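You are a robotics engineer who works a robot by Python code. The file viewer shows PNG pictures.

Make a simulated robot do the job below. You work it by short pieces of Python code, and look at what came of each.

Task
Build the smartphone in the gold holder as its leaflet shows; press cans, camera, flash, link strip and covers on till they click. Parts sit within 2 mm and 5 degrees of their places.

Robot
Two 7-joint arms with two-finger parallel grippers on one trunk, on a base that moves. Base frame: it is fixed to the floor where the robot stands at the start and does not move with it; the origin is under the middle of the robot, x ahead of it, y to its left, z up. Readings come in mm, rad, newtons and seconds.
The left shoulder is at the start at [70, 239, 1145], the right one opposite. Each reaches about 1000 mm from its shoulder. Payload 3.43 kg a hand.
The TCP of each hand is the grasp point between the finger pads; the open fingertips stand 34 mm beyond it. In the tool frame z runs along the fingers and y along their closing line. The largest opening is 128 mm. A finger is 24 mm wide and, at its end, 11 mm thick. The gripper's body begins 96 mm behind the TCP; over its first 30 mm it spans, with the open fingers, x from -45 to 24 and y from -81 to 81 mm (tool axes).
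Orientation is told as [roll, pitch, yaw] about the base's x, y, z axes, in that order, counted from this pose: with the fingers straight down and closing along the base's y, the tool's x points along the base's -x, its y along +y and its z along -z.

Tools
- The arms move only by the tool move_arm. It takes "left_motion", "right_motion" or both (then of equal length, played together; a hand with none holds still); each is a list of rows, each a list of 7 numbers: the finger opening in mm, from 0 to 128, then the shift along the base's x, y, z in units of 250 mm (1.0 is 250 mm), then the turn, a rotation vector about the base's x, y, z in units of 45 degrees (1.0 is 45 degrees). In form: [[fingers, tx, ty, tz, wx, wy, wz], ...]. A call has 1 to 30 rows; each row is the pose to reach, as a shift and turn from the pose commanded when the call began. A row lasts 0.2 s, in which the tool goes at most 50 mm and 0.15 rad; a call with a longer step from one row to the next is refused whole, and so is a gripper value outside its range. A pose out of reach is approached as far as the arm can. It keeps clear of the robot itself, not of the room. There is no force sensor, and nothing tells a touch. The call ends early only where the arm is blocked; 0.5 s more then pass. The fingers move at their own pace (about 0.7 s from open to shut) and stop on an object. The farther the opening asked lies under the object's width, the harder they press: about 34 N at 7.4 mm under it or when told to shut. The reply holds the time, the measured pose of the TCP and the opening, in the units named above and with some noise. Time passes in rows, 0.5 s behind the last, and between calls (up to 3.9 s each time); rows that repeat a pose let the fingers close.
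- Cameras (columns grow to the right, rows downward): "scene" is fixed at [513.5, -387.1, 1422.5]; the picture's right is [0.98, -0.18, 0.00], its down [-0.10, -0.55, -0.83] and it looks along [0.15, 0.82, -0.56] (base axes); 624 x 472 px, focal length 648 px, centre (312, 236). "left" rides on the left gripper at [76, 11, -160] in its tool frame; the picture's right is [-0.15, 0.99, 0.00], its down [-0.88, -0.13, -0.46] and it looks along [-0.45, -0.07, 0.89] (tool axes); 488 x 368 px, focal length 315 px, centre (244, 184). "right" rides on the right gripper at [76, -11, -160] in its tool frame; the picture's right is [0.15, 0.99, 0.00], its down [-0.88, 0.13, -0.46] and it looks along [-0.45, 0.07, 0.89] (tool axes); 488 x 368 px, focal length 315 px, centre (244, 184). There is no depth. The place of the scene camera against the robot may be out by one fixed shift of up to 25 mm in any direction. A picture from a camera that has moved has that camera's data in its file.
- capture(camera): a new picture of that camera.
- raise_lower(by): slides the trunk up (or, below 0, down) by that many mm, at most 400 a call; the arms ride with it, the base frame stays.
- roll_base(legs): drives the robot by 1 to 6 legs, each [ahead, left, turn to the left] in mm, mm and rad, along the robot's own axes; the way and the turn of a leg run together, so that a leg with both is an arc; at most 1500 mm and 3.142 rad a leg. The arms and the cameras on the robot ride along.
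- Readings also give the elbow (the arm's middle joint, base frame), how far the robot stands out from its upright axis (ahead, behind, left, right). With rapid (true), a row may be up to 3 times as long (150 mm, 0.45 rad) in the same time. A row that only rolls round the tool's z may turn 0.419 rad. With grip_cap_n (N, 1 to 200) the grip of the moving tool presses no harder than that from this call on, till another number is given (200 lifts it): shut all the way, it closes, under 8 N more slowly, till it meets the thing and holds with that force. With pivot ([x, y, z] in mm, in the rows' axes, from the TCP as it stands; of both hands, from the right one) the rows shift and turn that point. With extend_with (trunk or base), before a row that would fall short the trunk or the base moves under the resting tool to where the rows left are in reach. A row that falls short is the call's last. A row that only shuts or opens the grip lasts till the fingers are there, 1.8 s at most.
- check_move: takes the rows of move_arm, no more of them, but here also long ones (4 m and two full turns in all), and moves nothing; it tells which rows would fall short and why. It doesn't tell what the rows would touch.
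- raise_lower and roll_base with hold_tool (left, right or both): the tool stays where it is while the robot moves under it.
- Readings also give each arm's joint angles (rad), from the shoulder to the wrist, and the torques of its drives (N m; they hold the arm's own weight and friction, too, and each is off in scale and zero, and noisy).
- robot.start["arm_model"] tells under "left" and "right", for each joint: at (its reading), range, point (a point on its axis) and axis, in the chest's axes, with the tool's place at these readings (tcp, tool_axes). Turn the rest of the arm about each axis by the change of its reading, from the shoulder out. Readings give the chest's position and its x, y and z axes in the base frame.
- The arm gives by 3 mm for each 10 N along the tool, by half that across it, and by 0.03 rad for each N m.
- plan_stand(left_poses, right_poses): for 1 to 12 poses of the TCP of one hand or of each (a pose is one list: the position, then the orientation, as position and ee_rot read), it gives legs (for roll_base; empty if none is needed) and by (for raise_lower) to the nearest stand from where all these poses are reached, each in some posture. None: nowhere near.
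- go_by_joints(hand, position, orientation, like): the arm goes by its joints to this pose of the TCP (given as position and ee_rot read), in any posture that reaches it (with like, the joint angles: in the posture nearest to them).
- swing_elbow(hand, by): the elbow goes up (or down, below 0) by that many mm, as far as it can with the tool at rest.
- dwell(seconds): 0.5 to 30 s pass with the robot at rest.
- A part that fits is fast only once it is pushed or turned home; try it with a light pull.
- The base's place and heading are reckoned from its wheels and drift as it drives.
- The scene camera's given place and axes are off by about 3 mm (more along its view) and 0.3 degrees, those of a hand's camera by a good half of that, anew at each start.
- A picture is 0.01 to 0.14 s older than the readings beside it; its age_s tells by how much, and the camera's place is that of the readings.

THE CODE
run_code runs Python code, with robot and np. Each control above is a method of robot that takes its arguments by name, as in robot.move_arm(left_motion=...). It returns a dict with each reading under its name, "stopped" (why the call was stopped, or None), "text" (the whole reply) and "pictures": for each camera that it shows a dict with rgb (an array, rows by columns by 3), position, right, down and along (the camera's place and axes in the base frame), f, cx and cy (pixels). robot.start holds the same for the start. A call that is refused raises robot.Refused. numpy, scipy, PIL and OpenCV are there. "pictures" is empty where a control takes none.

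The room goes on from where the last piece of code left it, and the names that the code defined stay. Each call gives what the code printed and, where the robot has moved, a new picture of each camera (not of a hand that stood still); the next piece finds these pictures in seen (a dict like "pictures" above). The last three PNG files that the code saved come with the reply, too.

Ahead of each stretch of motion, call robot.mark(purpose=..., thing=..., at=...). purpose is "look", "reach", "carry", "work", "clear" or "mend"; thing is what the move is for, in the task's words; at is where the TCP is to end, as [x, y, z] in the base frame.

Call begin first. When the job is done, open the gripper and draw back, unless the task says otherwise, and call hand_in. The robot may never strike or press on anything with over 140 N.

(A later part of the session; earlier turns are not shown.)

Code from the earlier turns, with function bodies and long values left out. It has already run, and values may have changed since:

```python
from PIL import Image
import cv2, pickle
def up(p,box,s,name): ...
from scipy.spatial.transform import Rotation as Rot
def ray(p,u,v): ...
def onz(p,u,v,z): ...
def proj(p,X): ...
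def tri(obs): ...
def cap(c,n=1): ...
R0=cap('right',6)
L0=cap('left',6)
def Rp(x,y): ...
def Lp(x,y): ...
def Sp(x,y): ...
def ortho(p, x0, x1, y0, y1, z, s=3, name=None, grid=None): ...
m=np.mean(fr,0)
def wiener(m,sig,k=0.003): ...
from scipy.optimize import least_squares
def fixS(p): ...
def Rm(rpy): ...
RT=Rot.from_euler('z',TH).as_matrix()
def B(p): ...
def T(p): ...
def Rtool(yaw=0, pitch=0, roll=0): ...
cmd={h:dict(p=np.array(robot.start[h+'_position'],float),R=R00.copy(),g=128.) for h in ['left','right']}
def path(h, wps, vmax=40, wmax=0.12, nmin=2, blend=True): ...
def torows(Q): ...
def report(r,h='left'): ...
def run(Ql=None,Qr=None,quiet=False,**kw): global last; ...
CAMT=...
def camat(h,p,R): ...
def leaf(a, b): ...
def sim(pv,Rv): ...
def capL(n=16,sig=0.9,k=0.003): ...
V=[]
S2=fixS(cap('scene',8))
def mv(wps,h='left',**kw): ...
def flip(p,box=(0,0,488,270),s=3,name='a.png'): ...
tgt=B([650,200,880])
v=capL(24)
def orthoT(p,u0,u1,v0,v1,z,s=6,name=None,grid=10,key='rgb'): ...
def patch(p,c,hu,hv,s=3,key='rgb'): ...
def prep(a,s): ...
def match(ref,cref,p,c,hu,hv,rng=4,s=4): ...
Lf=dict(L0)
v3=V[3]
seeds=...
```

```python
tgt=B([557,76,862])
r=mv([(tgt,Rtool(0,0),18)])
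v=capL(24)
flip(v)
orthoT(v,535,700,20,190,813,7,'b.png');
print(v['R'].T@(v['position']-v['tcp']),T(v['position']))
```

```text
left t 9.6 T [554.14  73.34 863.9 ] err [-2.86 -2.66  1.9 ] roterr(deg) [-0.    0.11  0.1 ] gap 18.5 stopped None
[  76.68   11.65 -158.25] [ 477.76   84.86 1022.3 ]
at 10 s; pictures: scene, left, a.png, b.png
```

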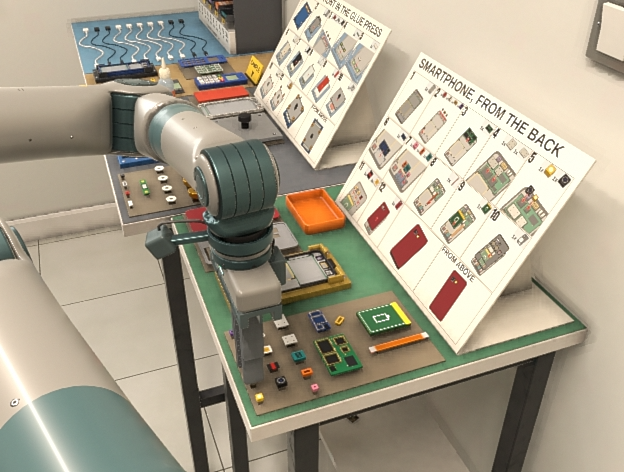

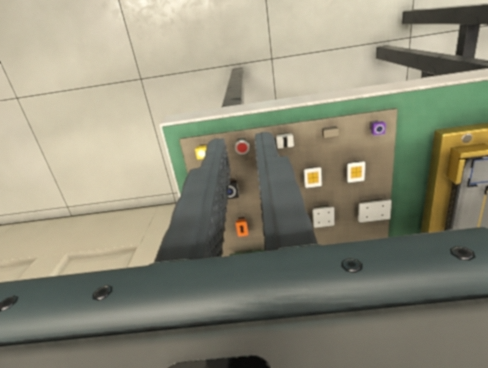

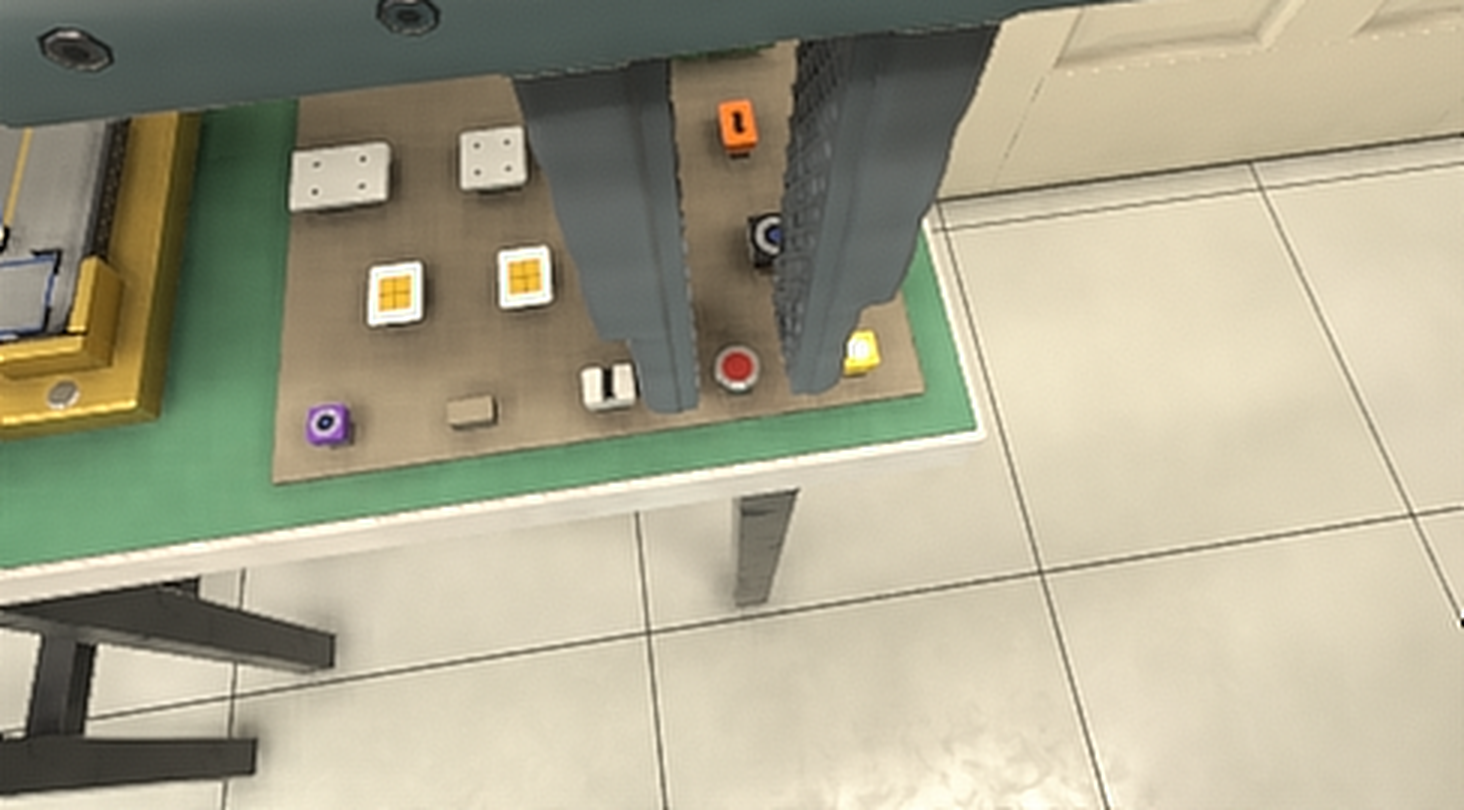

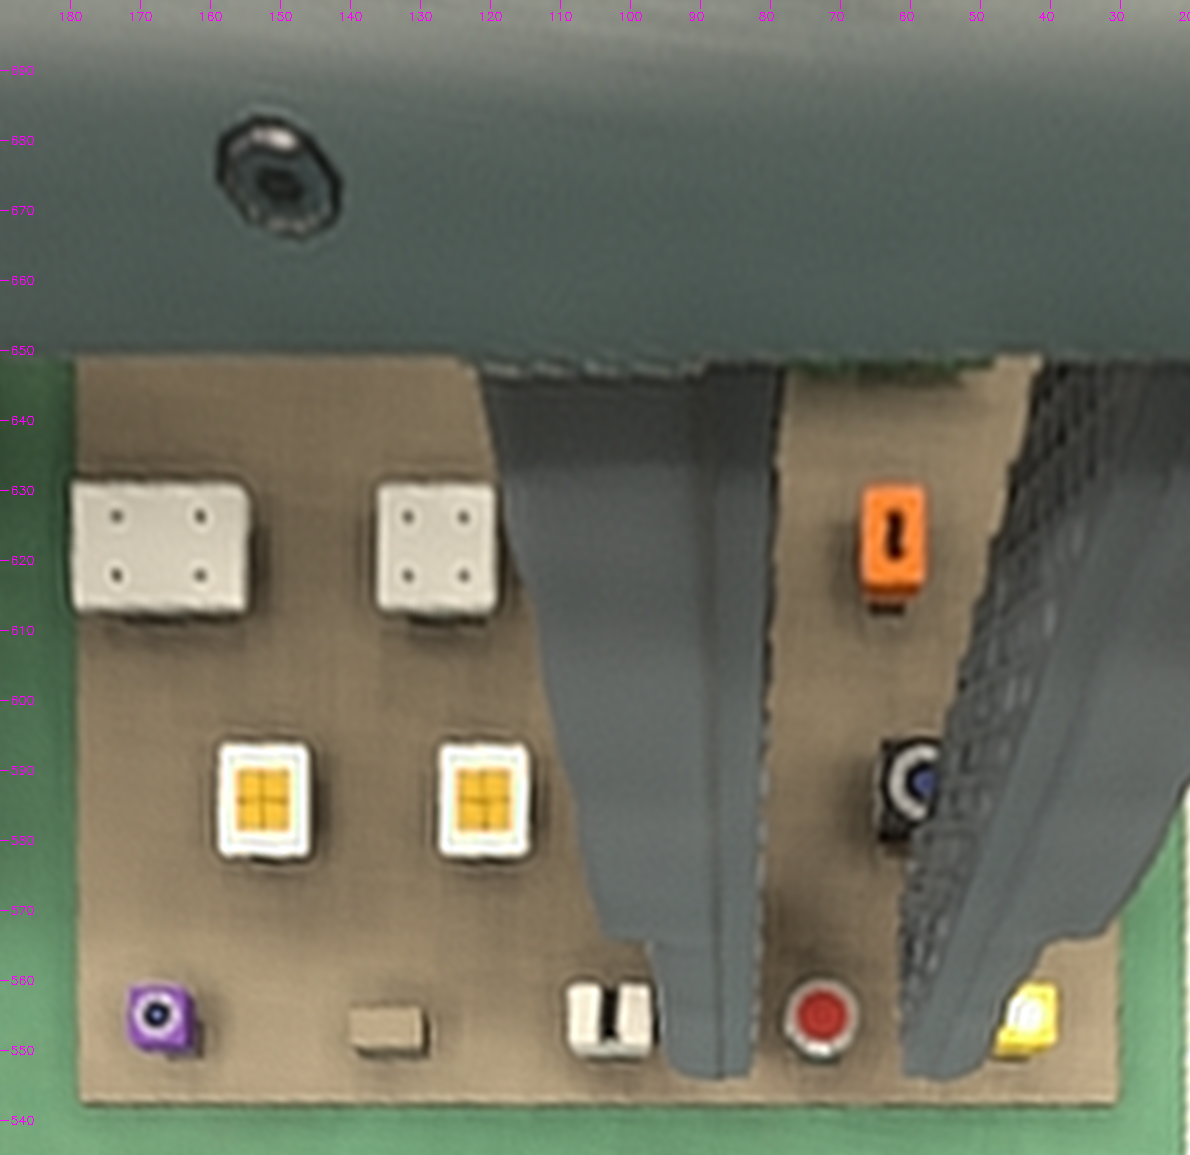

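```python
def axes(p): return np.array([p['right'],p['down'],p['along']],float).T
def orthon(A):
    u,_,vt=np.linalg.svd(A);return u@vt
def setpose(p,pos,A): p['position']=np.array(pos);p['right'],p['down'],p['along']=A.T
def keep(p,kind,name):
    if 'pos0' not in p: p['pos0']=np.array(p['position'],float);p['A0']=orthon(axes(p))
    p['kind']=kind;p['name']=name;p.setdefault('obs',{});return p
Lf['gap']=128.2;Lf['tcp']=np.array(robot.start['left_position']);Lf['R']=Rm(robot.start['left_ee_rot'])
keep(Lf,'L','L0');keep(R0,'R','R0');keep(S2,'S','S')
for i in (2,3,4): keep(V[i],'L','V%d'%i)
def gmask(p):
    # mask of gripper in a left picture
    if 'mask' in p: return p['mask']
    mk=np.zeros((368,488),np.uint8)
    cv2.fillPoly(mk,[np.int32([[0,280],[488,222],[488,368],[0,368]])],1)
    c=camat('left',np.zeros(3),np.eye(3));g=p['gap']/2
    for sg in(-1,1):
        for (z0,z1,t0,t1,w) in [(35,5,12,14,13.5),(12,-40,18,25,15),(-40,-96,25,30,15)]:
            P=np.array([[x,sg*y,z] for x in(-w,w) for z,t in((z0,t0),(z1,t1)) for y in(g-1,g+t)])
            cv2.fillConvexPoly(mk,cv2.convexHull(np.int32(proj(c,P))),1)
    p['mask']=mk;return mk
def visible(p,c,hu,hv):
    P=np.array([[c[0]+a*hu,c[1]+b*hv,c[2]] for a in(-1,0,1) for b in(-1,-.5,0,.5,1)])@RT.T
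    uv=proj(p,P);H_,W_=p['rgb'].shape[:2]
    if (uv<2).any() or (uv[:,0]>W_-2).any() or (uv[:,1]>H_-2).any(): return False
    if p['kind']=='L' and gmask(p)[uv[:,1].astype(int),uv[:,0].astype(int)].any(): return False
    return True
F={}
def addf(k,ref,u,vv,z,hu,hv,z0=None):
    uv=proj(ref,B([u,vv,z if z0 is None else z0]));X=T(onz(ref,*uv,z))
    F[k]=dict(X=X,hu=hu,hv=hv,ref=ref,alive=True,zp=z);ref['obs'][k]=(uv,1.0)
def observe(p,rng=3,thr=0.7,names=None,verbose=False):
    for k,f_ in F.items():
        if f_['ref'] is p or (names is None and not f_['alive']) or (names is not None and k not in names): continue
        p['obs'].pop(k,None)
        if not visible(p,f_['X'],f_['hu'],f_['hv']): continue
        cref=T(onz(f_['ref'],*f_['ref']['obs'][k][0],f_['X'][2]))
        q=match(f_['ref'],cref,p,f_['X'],f_['hu'],f_['hv'],rng)
        if q and q[1]>thr: p['obs'][k]=(q[0],q[1])
        if verbose and q: print('  ',k,round(q[1],2),q[2][:2])
MOUNT=np.zeros(3)
def BA(views,sp=0.7,sr=0.06,verbose=True):
    global MOUNT
    ks=[k for k in F if sum(k in p['obs'] for p in views)>=1];ix={k:i for i,k in enumerate(ks)};nv=len(views)
    O=[(np.array([ix[k] for k in p['obs'] if k in ix],int),np.array([p['obs'][k][0] for k in p['obs'] if k in ix]).reshape(-1,2)) for p in views]
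    zp=np.array([F[k]['zp'] for k in ks]);zs=np.array([F[k].get('zs',5) for k in ks])
    def pose(x,i):
        p=views[i];d=x[3+6*i:9+6*i];A=p['A0']
        if p['kind']=='L':A=A@Rot.from_rotvec(np.radians(x[:3])).as_matrix()
        return p['pos0']+d[:3],Rot.from_rotvec(np.radians(d[3:])).as_matrix()@A
    def res(x,full=False):
        X=x[3+6*nv:].reshape(-1,3);XB=X@RT.T;o=[];pri=[x[:3]/0.25,(X[:,2]-zp)/zs]
        for i,p in enumerate(views):
            t,A=pose(x,i);c=(XB[O[i][0]]-t)@A
            e=np.array([p['cx'],p['cy']])+p['f']*c[:,:2]/c[:,2:]-O[i][1];o.append(e)
            d=x[3+6*i:9+6*i];a,b={'L':(sp,sr),'R':(2,0.2),'S':(12,0.3)}[p['kind']]
            pri+=[d[:3]/a,d[3:]/b]
        if full: return o
        e=np.concatenate(o)/0.15;n=np.linalg.norm(e,axis=1,keepdims=True)+1e-9
        e=e*np.sqrt(4*np.log1p(n**2/4))/n
        return np.concatenate([e.ravel()]+pri)
    x0=np.concatenate([MOUNT]+[p.get('d',np.zeros(6)) for p in views]+[F[k]['X'] for k in ks])
    s=least_squares(res,x0,x_scale='jac',max_nfev=60);x=s.x;MOUNT=x[:3]
    for i,p in enumerate(views): p['d']=x[3+6*i:9+6*i];setpose(p,*pose(x,i))
    for k in ks:F[k]['X']=x[3+6*nv:].reshape(-1,3)[ix[k]]
    if verbose:
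        print('mount',MOUNT)
        for p,e in zip(views,res(x,True)): print(p['name'],len(e),'rms %.2f'%np.sqrt((e**2).mean()) if len(e) else '',T(p['d'][:3]),T(p['d'][3:]))
v3=V[3];v4=V[4];v2=V[2]
for k,(u,vv,z,hu,hv) in {'motor':(555,72,813.4,4,4),'white':(555,103.3,812.5,3,5),'purple':(555,167.5,813.4,2.5,3),'sim1':(587.5,154.5,809.5,7,6),'sim2':(587.5,122.5,809.5,7,6),'sd':(587.5,91.3,809.5,4,4),'cam':(588,56.5,813.5,5,5),
'canL':(623.5,169,810.5,7,10),'canS':(623.5,129,810.5,7,7),'teal':(624,92.5,813,6,6),'orange':(624,61.3,813,5,3),'pink':(624,33.5,813,3,3),'mbchip':(684,61,811.4,8,10),'mbcan':(663,97,812,10,13),'mbcam':(686,99.5,812,8,8),
'pk_motor':(598.5,289.7,814.5,7,7),'pk_sub1':(607,272,814.5,4,5),'pk_sub2':(607,238,814.5,4,5),'pk_sub3':(591,272,814.5,4,5),'pk_bat':(614,252,814.3,5,5),'pk_bat2':(675,251,814.3,5,6),'pk_bat3':(614,296,814.3,5,4),'pk_bat4':(676,295,814.3,5,4),'screwR':(571.5,230,810.8,4,4),'sdpk':(664,346,810.8,9,6),'simpk':(664,366,810.8,9,6),'flhole':(688,368,810.8,6,6),'matNL':(548,185.5,801,2,2),'stripEnd':(722,72,810,4,4)}.items(): addf(k,v3,u,vv,z,hu,hv,812)
del F['matNL'];del v3['obs']['matNL']
for k,(u,vv) in {'matNL':(542.5,178.5),'matNR':(542.5,30.5)}.items(): addf(k,v4,u,vv,801,4,4,813)
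addf('ped_ear',v4,554,134.5,808,4,6,813)
for k,(u,vv,hu,hv) in {'pk_purple':(728.6,283.7,5,6),'pk_ear':(728.6,263.5,5,9),'pk_white':(728.6,243.5,5,7),'pk_mb1':(719,295,4,4),'pk_mb2':(719,233,4,4)}.items(): addf(k,v2,u,vv,814.2,hu,hv)
VW=[Lf,R0,S2,v2,v3,v4]
for it,rng in enumerate([5,3,2]):
    for p in VW: observe(p,rng,0.7)
    BA(VW,verbose=it==2)
for k,f_ in F.items(): print(k,f_['X'],[p['name'] for p in VW if k in p['obs']])
```

```text
mount [ 0.17 -0.1  -0.05]
L0 23 rms 0.09 [-0.37 -0.1   0.23] [-0.01  0.03 -0.04]
R0 12 rms 0.12 [-1.72  0.19 -1.47] [0.04 0.08 0.02]
S 30 rms 0.06 [-0.4  10.37 -9.18] [-0.05 -0.18  0.02]
V2 5 rms 0.04 [ 0.12 -0.15  0.01] [-0.01 -0.    0.02]
V3 29 rms 0.04 [ 0.3   0.03 -0.45] [ 0.    0.   -0.04]
V4 9 rms 0.05 [0.17 0.16 0.52] [ 0.01 -0.01  0.06]
motor [554.6   72.77 813.63] ['L0', 'R0', 'S', 'V3', 'V4']
white [554.63 103.76 813.35] ['L0', 'S', 'V3']
purple [554.65 167.55 813.5 ] ['L0', 'S', 'V3', 'V4']
sim1 [587.12 153.81 809.97] ['S', 'V3', 'V4']
sim2 [587.13 121.55 809.86] ['L0', 'S', 'V3']
sd [587.25  89.29 808.34] ['L0', 'R0', 'S', 'V3']
cam [587.25  58.27 814.87] ['R0', 'S', 'V3']
canL [623.12 168.6  811.03] ['S', 'V3', 'V4']
canS [623.13 128.47 810.94] ['S', 'V3']
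teal [623.15  92.9  813.  ] ['V3']
orange [622.99  62.27 813.56] ['R0', 'S', 'V3', 'V4']
pink [623.01  34.58 813.45] ['L0', 'R0', 'S', 'V3']
mbchip [683.33  60.8  811.71] ['R0', 'S', 'V3']
mbcan [662.08  97.08 812.35] ['R0', 'S', 'V3']
mbcam [684.98  99.58 812.28] ['R0', 'S', 'V3']
pk_motor [597.82 288.61 813.56] ['L0', 'R0', 'S', 'V3']
pk_sub1 [606.17 270.99 814.04] ['L0', 'R0', 'S', 'V3']
pk_sub2 [606.27 237.33 813.69] ['S', 'V3', 'V4']
pk_sub3 [590.44 271.1  813.79] ['L0', 'R0', 'S', 'V3']
pk_bat [613.14 251.21 813.89] ['L0', 'V3']
pk_bat2 [673.32 250.15 813.97] ['L0', 'S', 'V3']
pk_bat3 [613.41 295.21 812.52] ['L0', 'V3']
pk_bat4 [674.63 293.74 813.25] ['L0', 'S', 'V3']
screwR [571.03 229.9  809.1 ] ['L0', 'V3']
sdpk [664.12 346.37 809.83] ['L0', 'S', 'V3']
simpk [664.1  366.34 810.02] ['L0', 'V3']
flhole [688.22 368.31 809.94] ['L0', 'S', 'V3']
stripEnd [721.82  71.28 810.72] ['S', 'V3']
matNL [545.39 183.51 801.8 ] ['L0', 'S', 'V4']
matNR [545.78  27.35 801.41] ['R0', 'S', 'V4']
ped_ear [555.26 135.63 808.35] ['S', 'V4']
pk_purple [728.06 283.11 813.77] ['L0', 'S', 'V2']
pk_ear [728.11 262.89 813.85] ['L0', 'S', 'V2']
pk_white [727.79 243.22 814.82] ['L0', 'V2']
pk_mb1 [718.42 294.44 813.84] ['L0', 'S', 'V2', 'V3']
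pk_mb2 [718.68 232.05 813.13] ['L0', 'S', 'V2']
at 10 s; pictures: none, as the robot has not moved
```

```python
def capS(n=8):
    p=cap('scene',n);setpose(p,S2['position'],axes(S2));p['kind']='S';p['obs']={};return p
def toolR(p): return p['A0']@orthon(CAMT['left'][1]).T
def show(p,box,s,name,pts=(),lines=(),rot=False,key='rgb'):
    x0,y0,x1,y1=box
    im=cv2.resize(np.clip(p[key][y0:y1,x0:x1],0,255).astype(np.uint8),None,fx=s,fy=s,interpolation=cv2.INTER_LANCZOS4)
    im=np.ascontiguousarray(im)
    for X in pts:
        u=(proj(p,X)-[x0,y0])*s-0.5;cv2.circle(im,(int(u[0]*16),int(u[1]*16)),40,(255,0,255),-1,cv2.LINE_AA,4)
    for L in lines:
        col=(0,255,255)
        if isinstance(L,tuple):L,col=L
        u=(proj(p,np.array(L))-[x0,y0])*s-0.5;cv2.polylines(im,[np.int32(u*16)],True,col,1,cv2.LINE_AA,4)
    if rot: im=im[::-1,::-1]
    if name: Image.fromarray(im).save(name)
    return im
CAMT['left']=(np.array([76.,11,-160]),orthon(CAMT['left'][1]))
def tipl(p,z=34,g=None,cam=None):
    R=toolR(p);t=p['position']-R@(CAMT['left'][0] if cam is None else cam);g=(p['gap'] if g is None else g)/2
    return [np.array([t+R@np.array([x,sg*y,z]) for x,y in[(-12,g),(12,g),(12,g+11),(-12,g+11)]]) for sg in(-1,1)]
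S4=capS(12)
show(S4,(232,350,282,412),16,'a.png',lines=tipl(v4))
show(v4,(195,120,295,175),15,'b.png',lines=tipl(v4))
a=show(Lf,(120,135,170,185),15,None,lines=tipl(Lf));b=show(Lf,(330,105,380,155),15,None,lines=tipl(Lf))
Image.fromarray(np.hstack([a,b])).save('c.png')
print(T(v4['position']-toolR(v4)@CAMT['left'][0]))
```

```text
[553.85  74.28 862.76]
at 10 s; pictures: a.png, b.png, c.png
```

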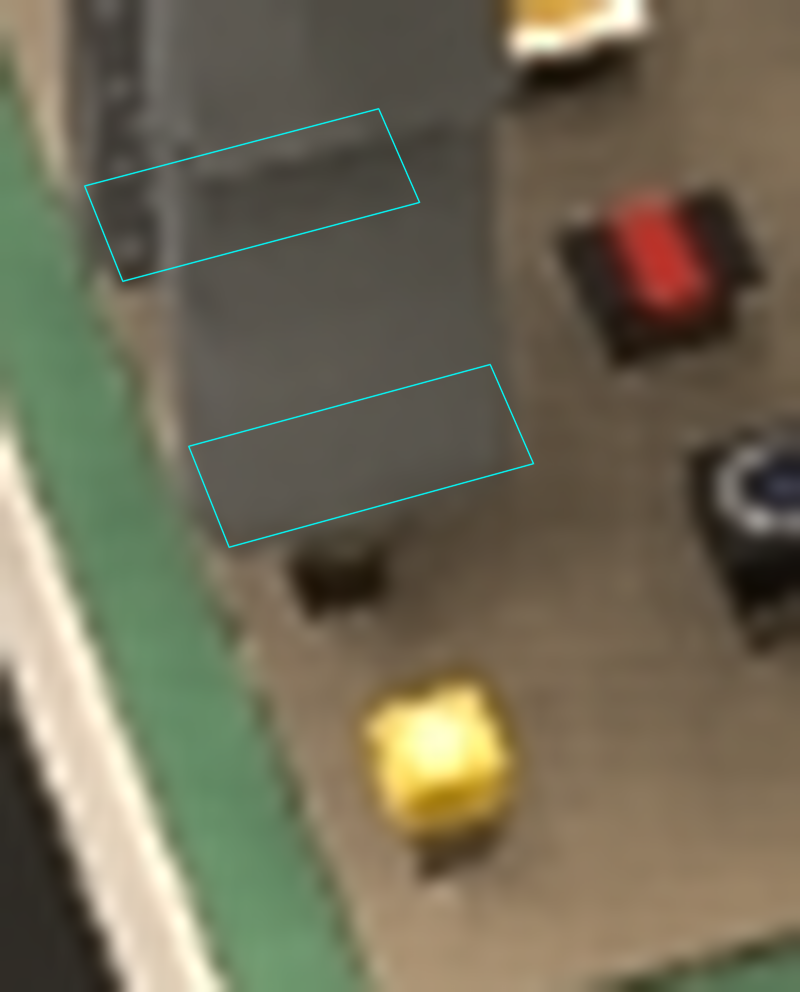

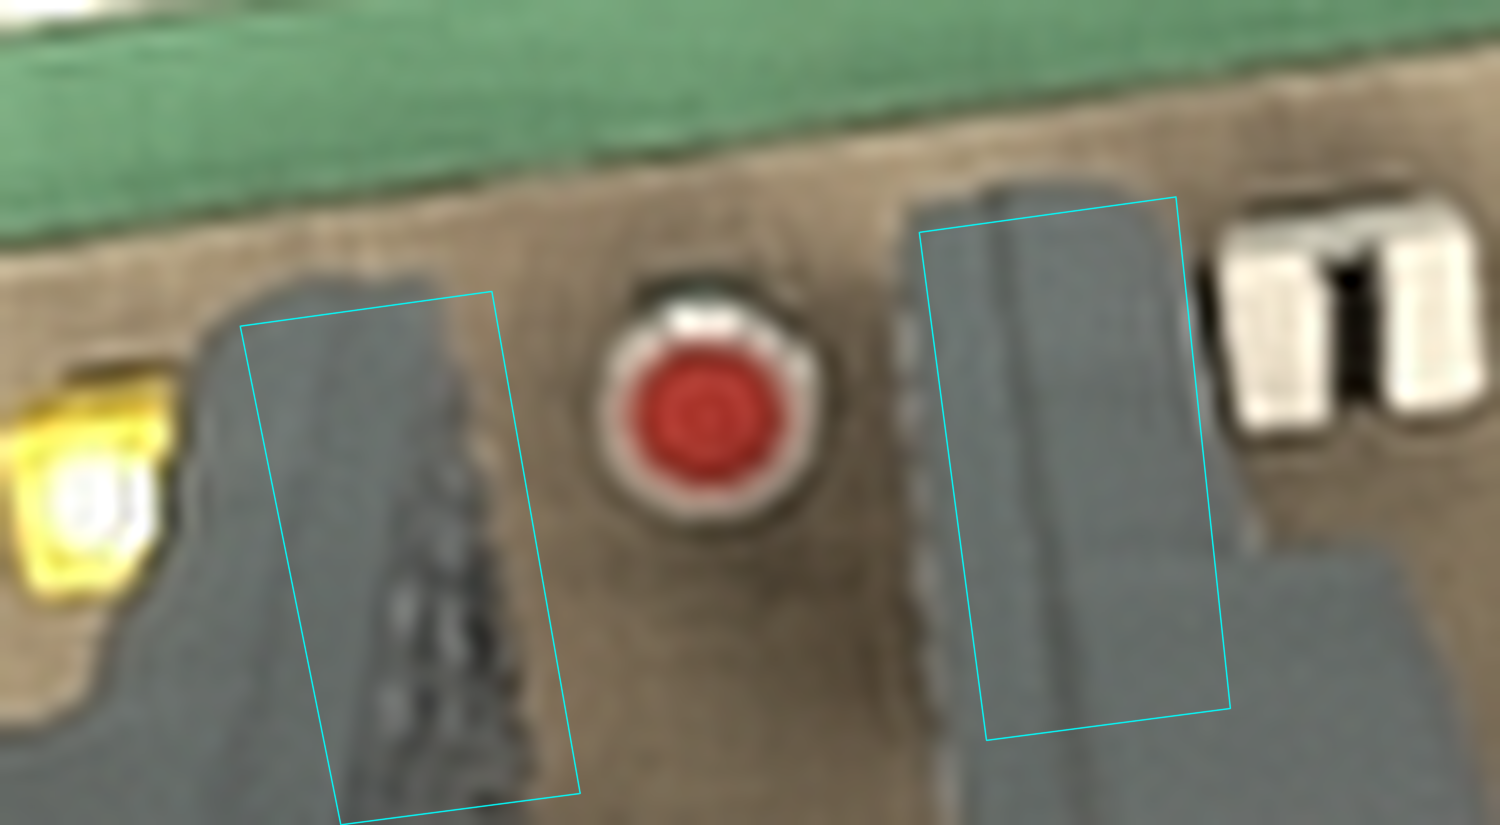

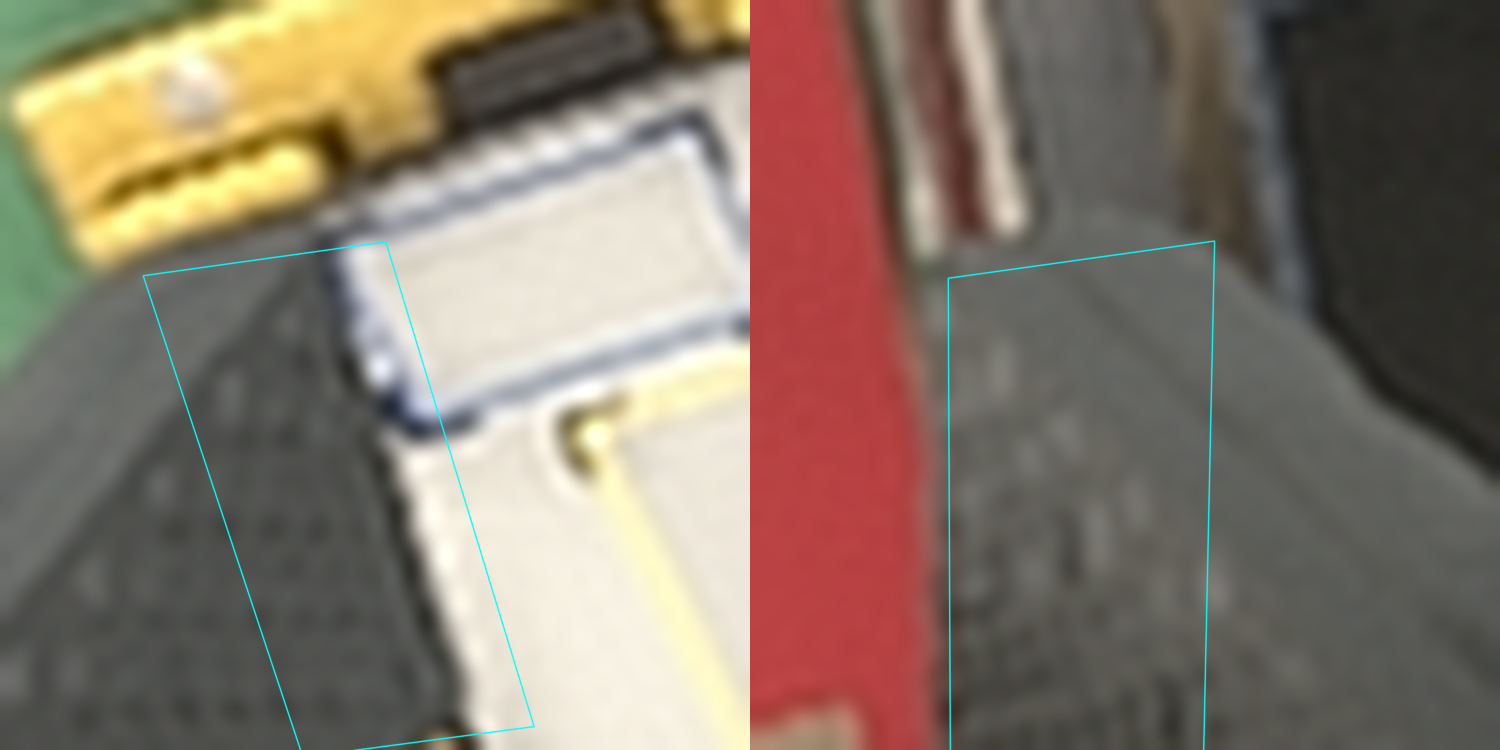

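```python
CAM=np.array([74.9,12.4,-160.])
def tcpv(p): return T(p['position']-toolR(p)@CAM)
print(tcpv(v4),T(v4['tcp']),T(v4['cmd']['p']))
ims=[orthoT(p,570,615,210,255,820,10) for p in (v3,v4,S2)]
ims2=[orthoT(p,570,615,270,315,820,10) for p in (v3,Lf,S2)]
Image.fromarray(np.vstack([np.hstack(ims),np.hstack(ims2)])).save('a.png')
ims=[orthoT(p,710,755,270,315,816.7,10) for p in (v3,v2,S2)]
ims2=[orthoT(p,710,755,215,260,816.7,10) for p in (Lf,v2,S2)]
Image.fromarray(np.vstack([np.hstack(ims),np.hstack(ims2)])).save('b.png')
for p in VW: print(p['name'],T(p['position']))
```

```text
[552.76  72.88 862.76] [554.14  73.34 863.9 ] [557.  76. 862.]
L0 [ 484.55  423.53 1227.53]
R0 [ 271.55  -89.3  1285.93]
S [ 417.74 -486.96 1412.5 ]
V2 [ 659.72  334.86 1046.01]
V3 [ 571.67  209.11 1041.45]
V4 [ 477.93   85.01 1022.82]
at 10 s; pictures: a.png, b.png
```

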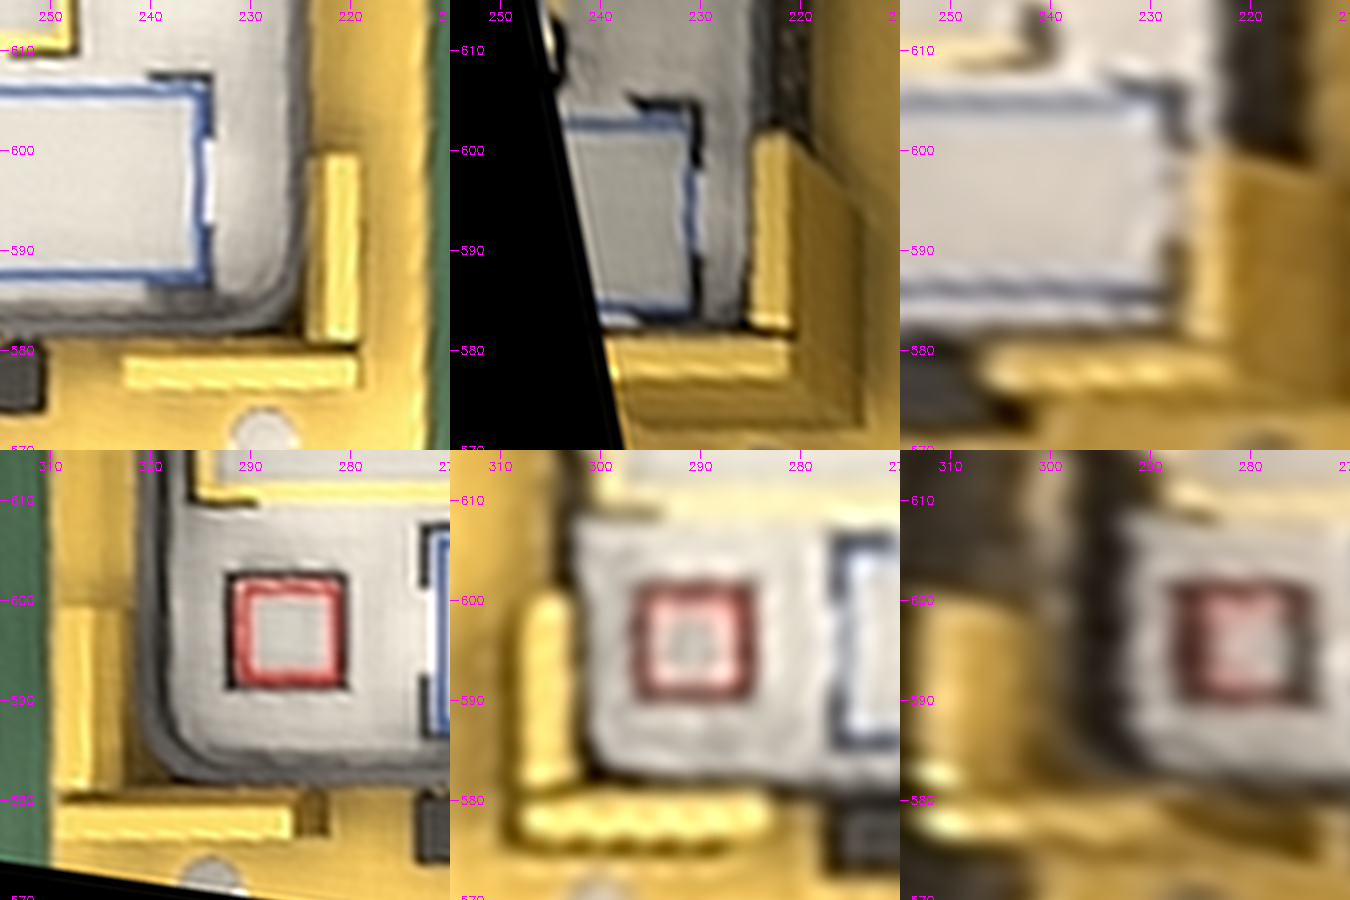

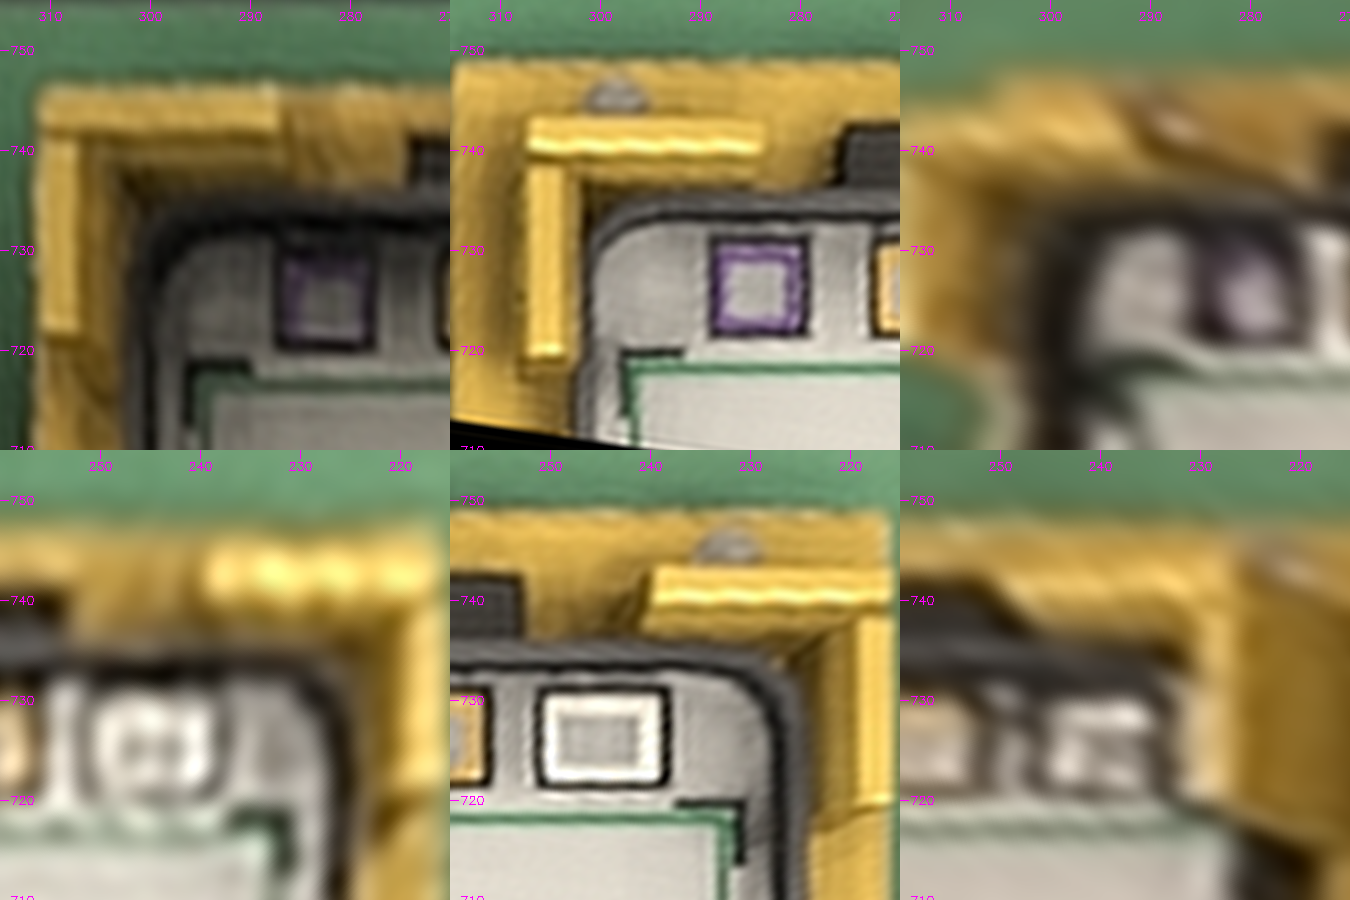

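```python
def og(p,u0,u1,v0,v1,z,s=16,step=5,polys=(),key='rgb'):
    im=np.ascontiguousarray(np.clip(orthoT(p,u0,u1,v0,v1,z,s,grid=None,key=key),0,255).astype(np.uint8))
    for x in np.arange(np.ceil(u0/step)*step,u1,step):
        r=int(round((u1-x)*s)); cv2.putText(im,'%d'%x,(2,r+4),0,0.4,(255,0,255),1)
        for y in np.arange(np.ceil(v0/step)*step,v1,step):
            c=int(round((v1-y)*s)); cv2.drawMarker(im,(c,r),(255,0,255),cv2.MARKER_CROSS,5,1)
    for y in np.arange(np.ceil(v0/step)*step,v1,step):
        c=int(round((v1-y)*s)); cv2.putText(im,'%d'%y,(c-12,12),0,0.4,(255,0,255),1)
    for P in polys:
        col=(0,255,255)
        if isinstance(P,tuple):P,col=P
        P=np.array(P,float)
        if P.shape[1]==3: P=np.array([T(onz(p,*proj(p,B(x)),z))[:2] for x in P])
        q=np.stack([(v1-P[:,1])*s-.5,(u1-P[:,0])*s-.5],1);cv2.polylines(im,[np.int32(q*16)],True,col,1,cv2.LINE_AA,4)
    return im
def save(ims,name='a.png',vert=False):
    if vert:
        w=max(i.shape[1] for i in ims);ims=[np.pad(i,((0,4),(0,w-i.shape[1]),(0,0))) for i in ims];Image.fromarray(np.vstack(ims)).save(name)
    else:
        h=max(i.shape[0] for i in ims);ims=[np.pad(i,((0,h-i.shape[0]),(0,4),(0,0))) for i in ims];Image.fromarray(np.hstack(ims)).save(name)
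save([og(p,545,565,32,115,813.4,18) for p in (v4,v3,Lf,R0)],vert=True)
```

```text
at 10 s; pictures: a.png
```

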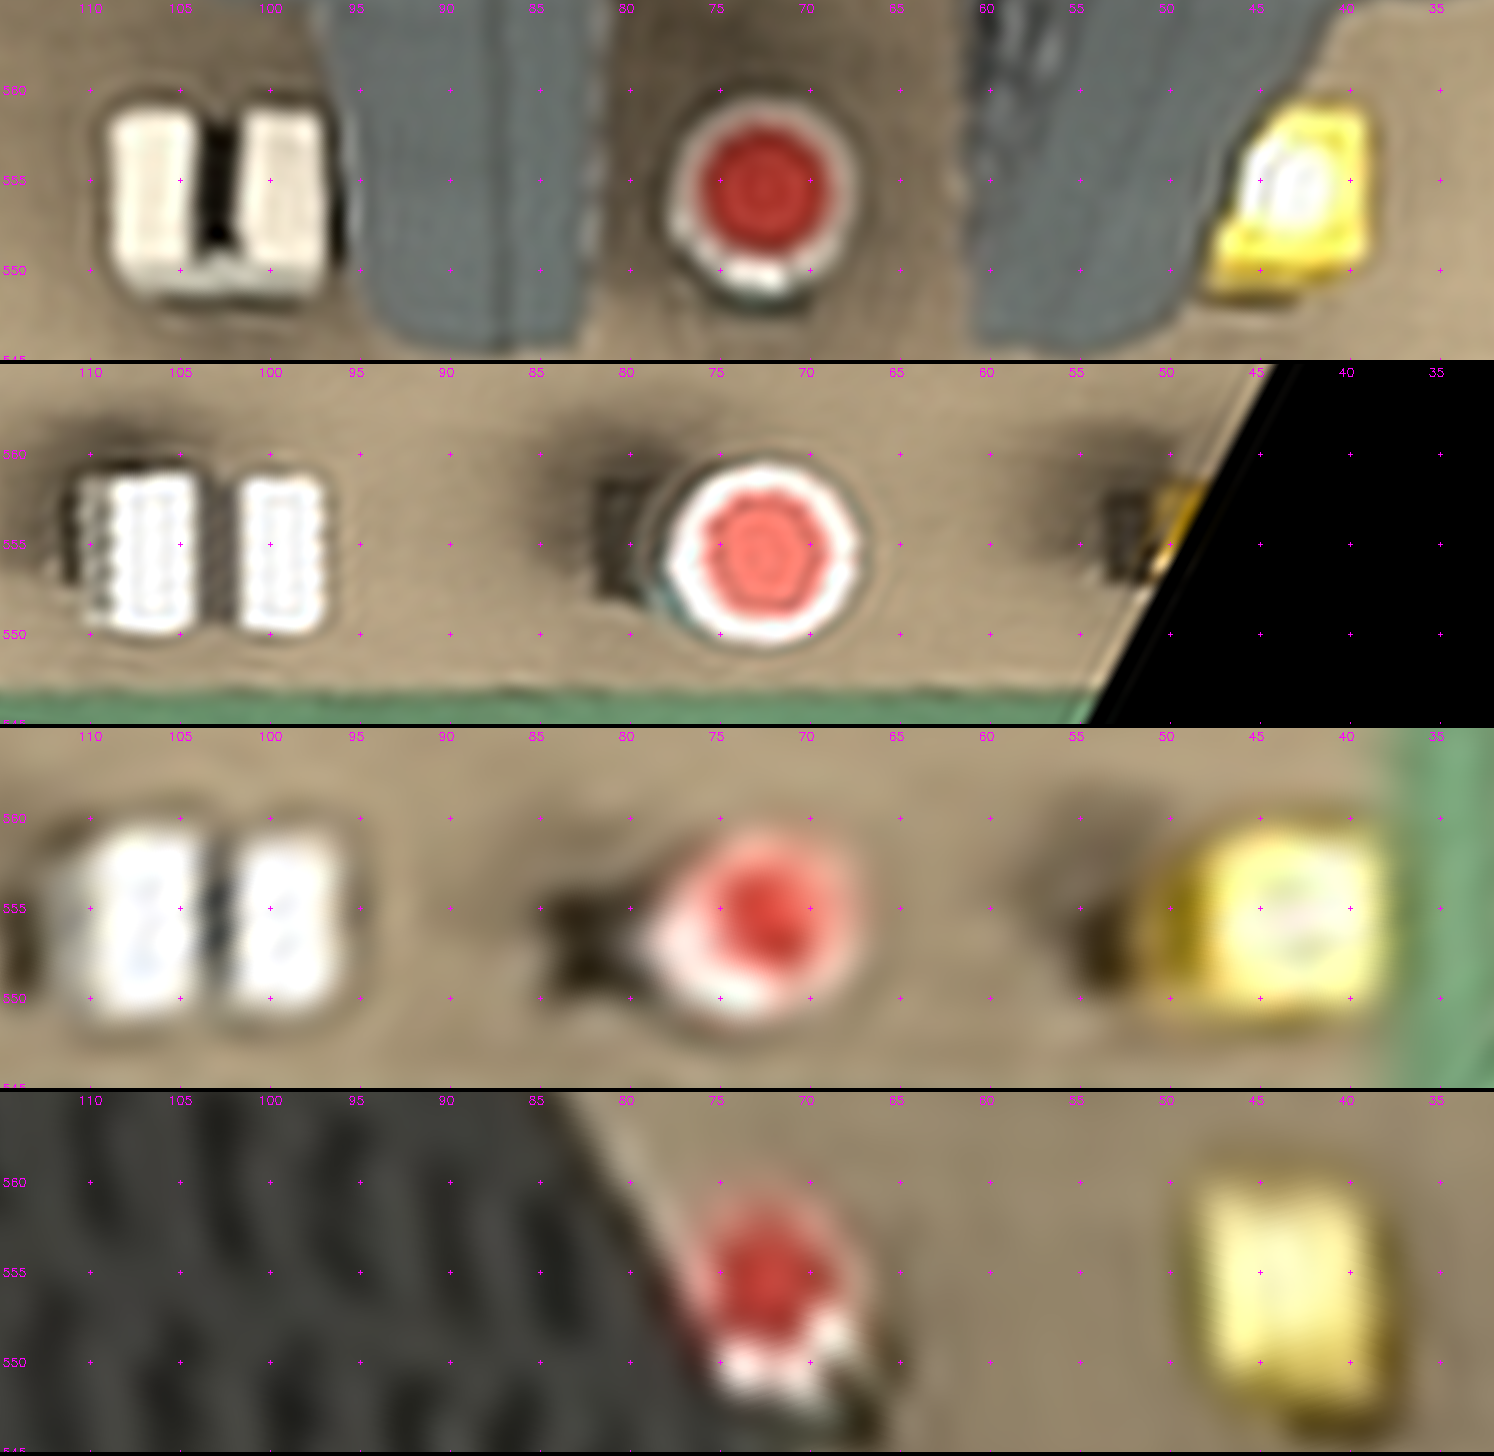

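```python
TOFF=np.array([1.1,-1.4,0]);W=np.zeros(3)
def loc(p,rng=3,thr=0.72,sp=0.6,sr=0.06,verbose=True,upd=True):
    global W
    keep(p,'L','V%d'%p['id']);A1=p['A0']@Rot.from_rotvec(np.radians(MOUNT)).as_matrix()
    d=p.get('d',np.zeros(6))
    for it in range(2):
        setpose(p,p['pos0']+d[:3],Rot.from_rotvec(np.radians(d[3:])).as_matrix()@A1)
        observe(p,rng if it==0 else 2,thr)
        ks=[k for k in p['obs']]
        if not ks: print('no features');break
        X=np.array([F[k]['X'] for k in ks])@RT.T;uv=np.array([p['obs'][k][0] for k in ks])
        def e_(d):
            c=(X-p['pos0']-d[:3])@(Rot.from_rotvec(np.radians(d[3:])).as_matrix()@A1)
            return np.array([244,184])+p['f']*c[:,:2]/c[:,2:]-uv
        def res(d):
            e=e_(d)/0.2;n=np.linalg.norm(e,axis=1,keepdims=True)+1e-9;e=e*np.sqrt(4*np.log1p(n**2/4))/n
            return np.r_[e.ravel(),d[:3]/sp,d[3:]/sr]
        d=least_squares(lambda d:np.r_[e_(d).ravel()/0.5,d[:3]/sp,d[3:]/sr],d).x
        d=least_squares(res,d).x
    p['d']=d;setpose(p,p['pos0']+d[:3],Rot.from_rotvec(np.radians(d[3:])).as_matrix()@A1)
    w=tcpv(p)-T(p['cmd']['p']+p['cmd']['R']@TOFF)
    if upd: W=w
    if verbose:
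        tip=tcpv(p)+T(toolR(p)@np.array([0,0,34.]))
        print(p['name'],'tip',tip,'W',w,'dcam',T(d[:3]),T(d[3:]),'tcpread-vis',T(p['tcp'])-tcpv(p),'rot',np.degrees(T(Rot.from_matrix(toolR(p)@p['cmd']['R'].T).as_rotvec())),'gap',p['gap'])
        if ks: print('   ',' '.join('%s:%.2f'%(k,np.linalg.norm(e)) for k,e in zip(ks,e_(d))))
    if p not in [q for q in VW if q is p]: VW.append(p)
    return p
def look(n=16,**kw):
    return loc(capL(n),**kw)
def goal(tip,yaw=0,off=(0,0),pitch=0,g=None,roll=0):
    # tip: table-frame point that the tool point (off_x,off_y,34) is to reach
    R=Rtool(yaw,pitch,roll);p=B(np.array(tip,float)-W)-R@(np.array([off[0],off[1],34.])+TOFF)
    return (p,R,cmd['left']['g'] if g is None else g)
def mark(purpose,thing,w): robot.mark(purpose=purpose,thing=thing,at=[float(x) for x in w[0]])
VW=[p for p in VW]
def loc_add(p):
    if not any(q is p for q in VW): VW.append(p)
import inspect
W=tcpv(v4)-T(v4['cmd']['p']+v4['cmd']['R']@TOFF);print(W)
w=goal([554.5,72.55,818],-45,(5.5,0),g=12.5)
mark('reach','vibration motor',w)
r=mv([w],wmax=0.14)
v=look()
def fing(p,g=None,z=34): return [np.array([T(x) for x in L]) for L in tipl(p,z,g,CAM)]
def down(P): return [q[:,:2] for q in P]
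save([og(v,530,590,35,115,813.4,14,polys=down(fing(v)))])
```

```text
[-3.14 -1.72  0.76]
left t 12.1 T [561.51  69.74 851.7 ] err [-1.79 -0.86  0.46] roterr(deg) [-0.2   0.36  0.35] gap 13.6 stopped None
V5 tip [558.67  68.04 817.09] W [-2.69 -2.27 -0.15] dcam [-0.75 -0.43  0.89] [-0.01  0.01 -0.02] tcpread-vis [2.66 1.63 0.61] rot [-0.12  0.3   0.21] gap 13.6
    white:0.19 purple:0.04 sim1:0.15 sim2:0.07 canL:0.07 canS:0.13 teal:0.26 mbcan:0.03 mbcam:0.02 ped_ear:0.10
at 12 s; pictures: scene, left, a.png
```

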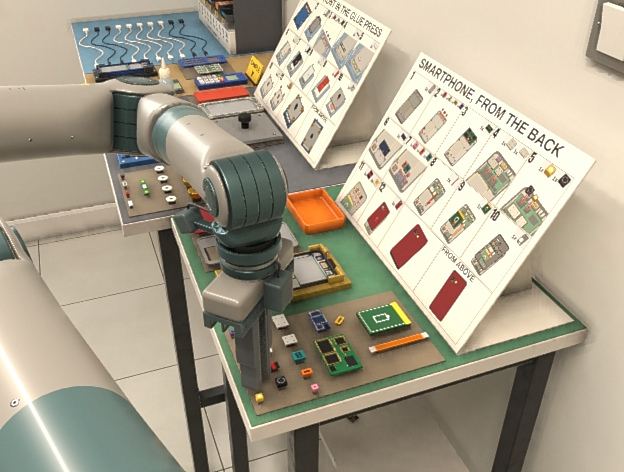

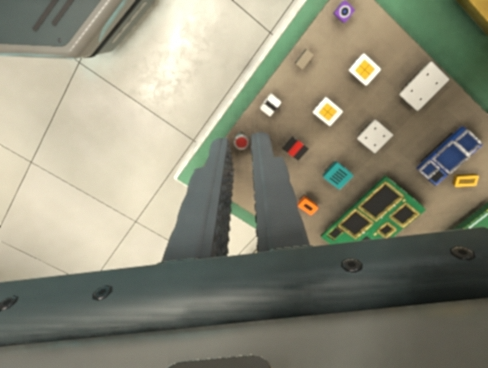

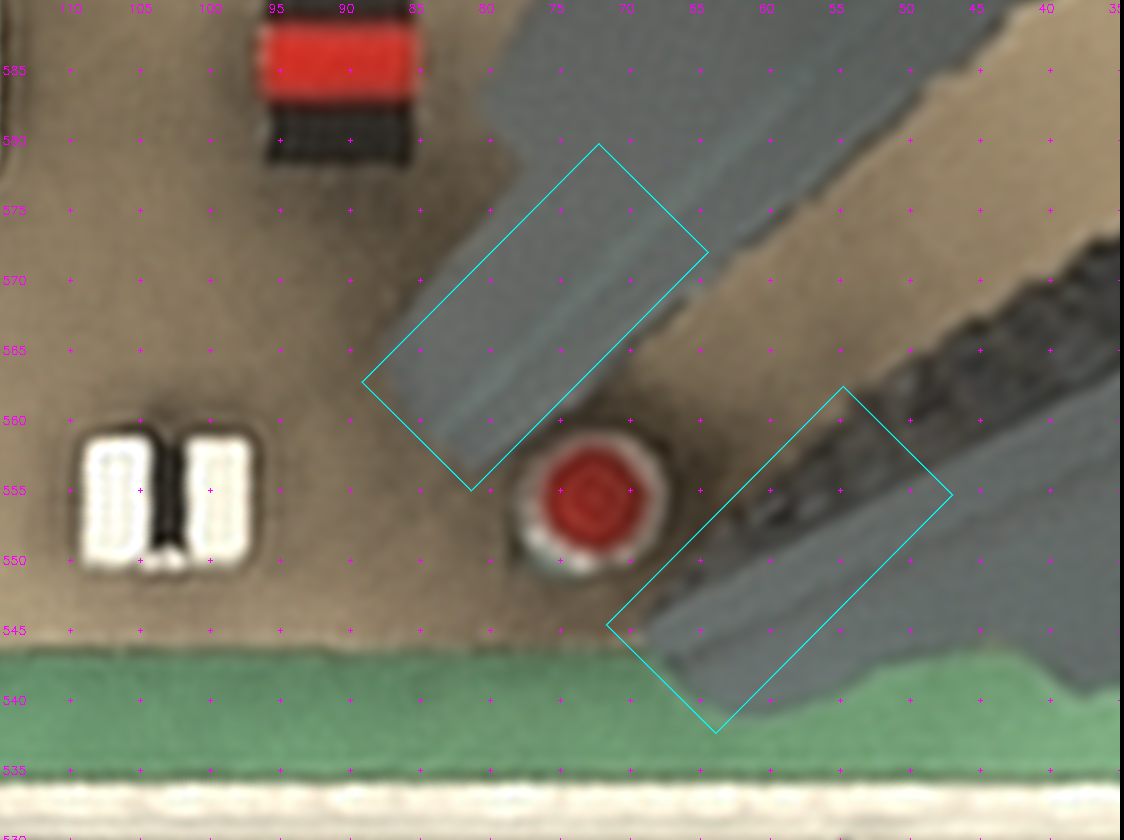

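```python
def tipv(p): return tcpv(p)+T(toolR(p)@np.array([0,0,34.]))
def nudge(d,g=None,dyaw=0,**kw):
    kw.setdefault('vmax',8)
    R=Rot.from_euler('z',dyaw,degrees=True).as_matrix()@cmd['left']['R']
    return mv([(cmd['left']['p']+B(d),R,cmd['left']['g'] if g is None else g)],**kw)
r=nudge(np.array([559.1,69.37,814.5])-tipv(v),quiet=True)
v=look()
save([og(v,530,590,35,115,813.4,14,polys=down(fing(v)))])
```

```text
V6 tip [559.93  69.54 814.25] W [-1.86 -2.07 -0.4 ] dcam [-1.21 -0.3  -0.13] [-0.01  0.05  0.06] tcpread-vis [2.08 0.38 1.05] rot [-0.18  0.28  0.14] gap 13.6
    white:0.35 purple:0.15 sim1:0.15 sim2:0.05 canL:0.09 canS:0.10 teal:0.28 mbcan:0.11 mbcam:0.11 ped_ear:0.06
at 13 s; pictures: scene, a.png
```

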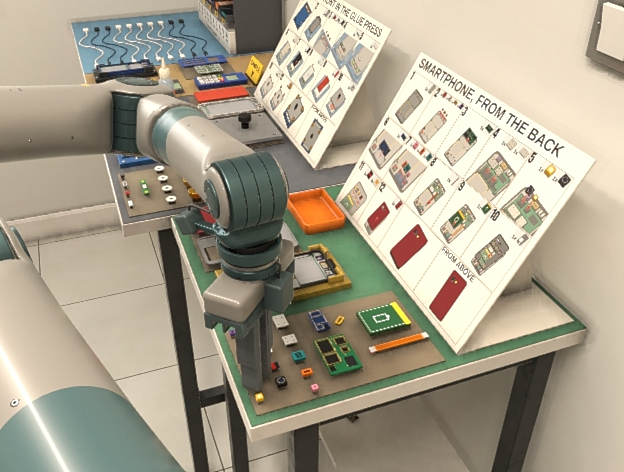

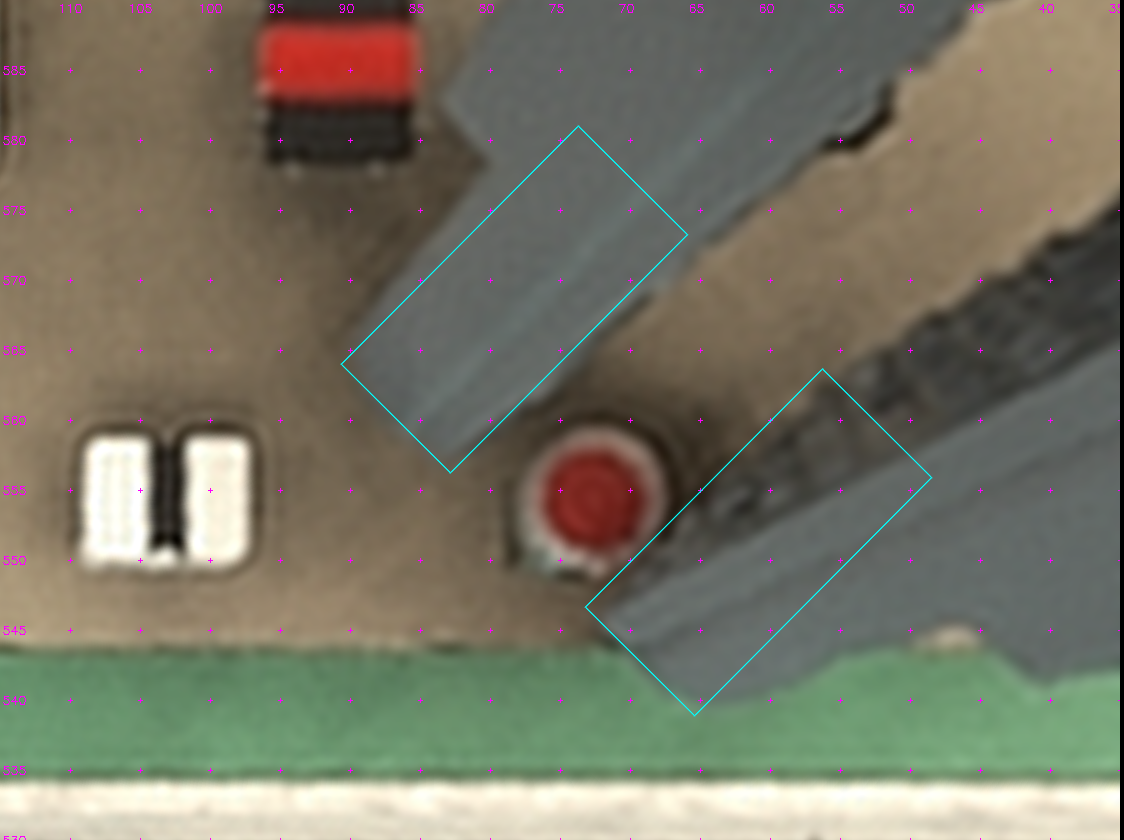

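```python
def seq(ds,g=None,**kw):
    # explicit rows: shifts in the table frame; optional 4th entry = gap
    Q=np.array([np.r_[d[3] if len(d)>3 else (cmd['left']['g'] if g is None else g),B(d[:3]),0,0,0] for d in ds])
    kw.setdefault('quiet',True)
    return run(Q,None,**kw)
r=seq([[-0.8,-0.1,-0.2],[-0.8,-0.1,-1.5],[-0.8,-0.1,-2.85]])
v=look()
S=capS(4)
save([og(v,530,590,35,115,813.4,12,polys=down(fing(v))),show(S,(232,360,282,412),14,None)])
```

```text
V7 tip [558.95  68.74 812.51] W [-2.08 -2.76  0.71] dcam [-0.9  -0.4   0.08] [-0.    0.04 -0.03] tcpread-vis [1.7  0.82 1.39] rot [-0.19  0.23  0.25] gap 13.6
    white:0.19 purple:0.03 sim1:0.13 sim2:0.03 canL:0.03 canS:0.14 teal:0.29 mbcan:0.12 ped_ear:0.12
at 14 s; pictures: scene, a.png
```

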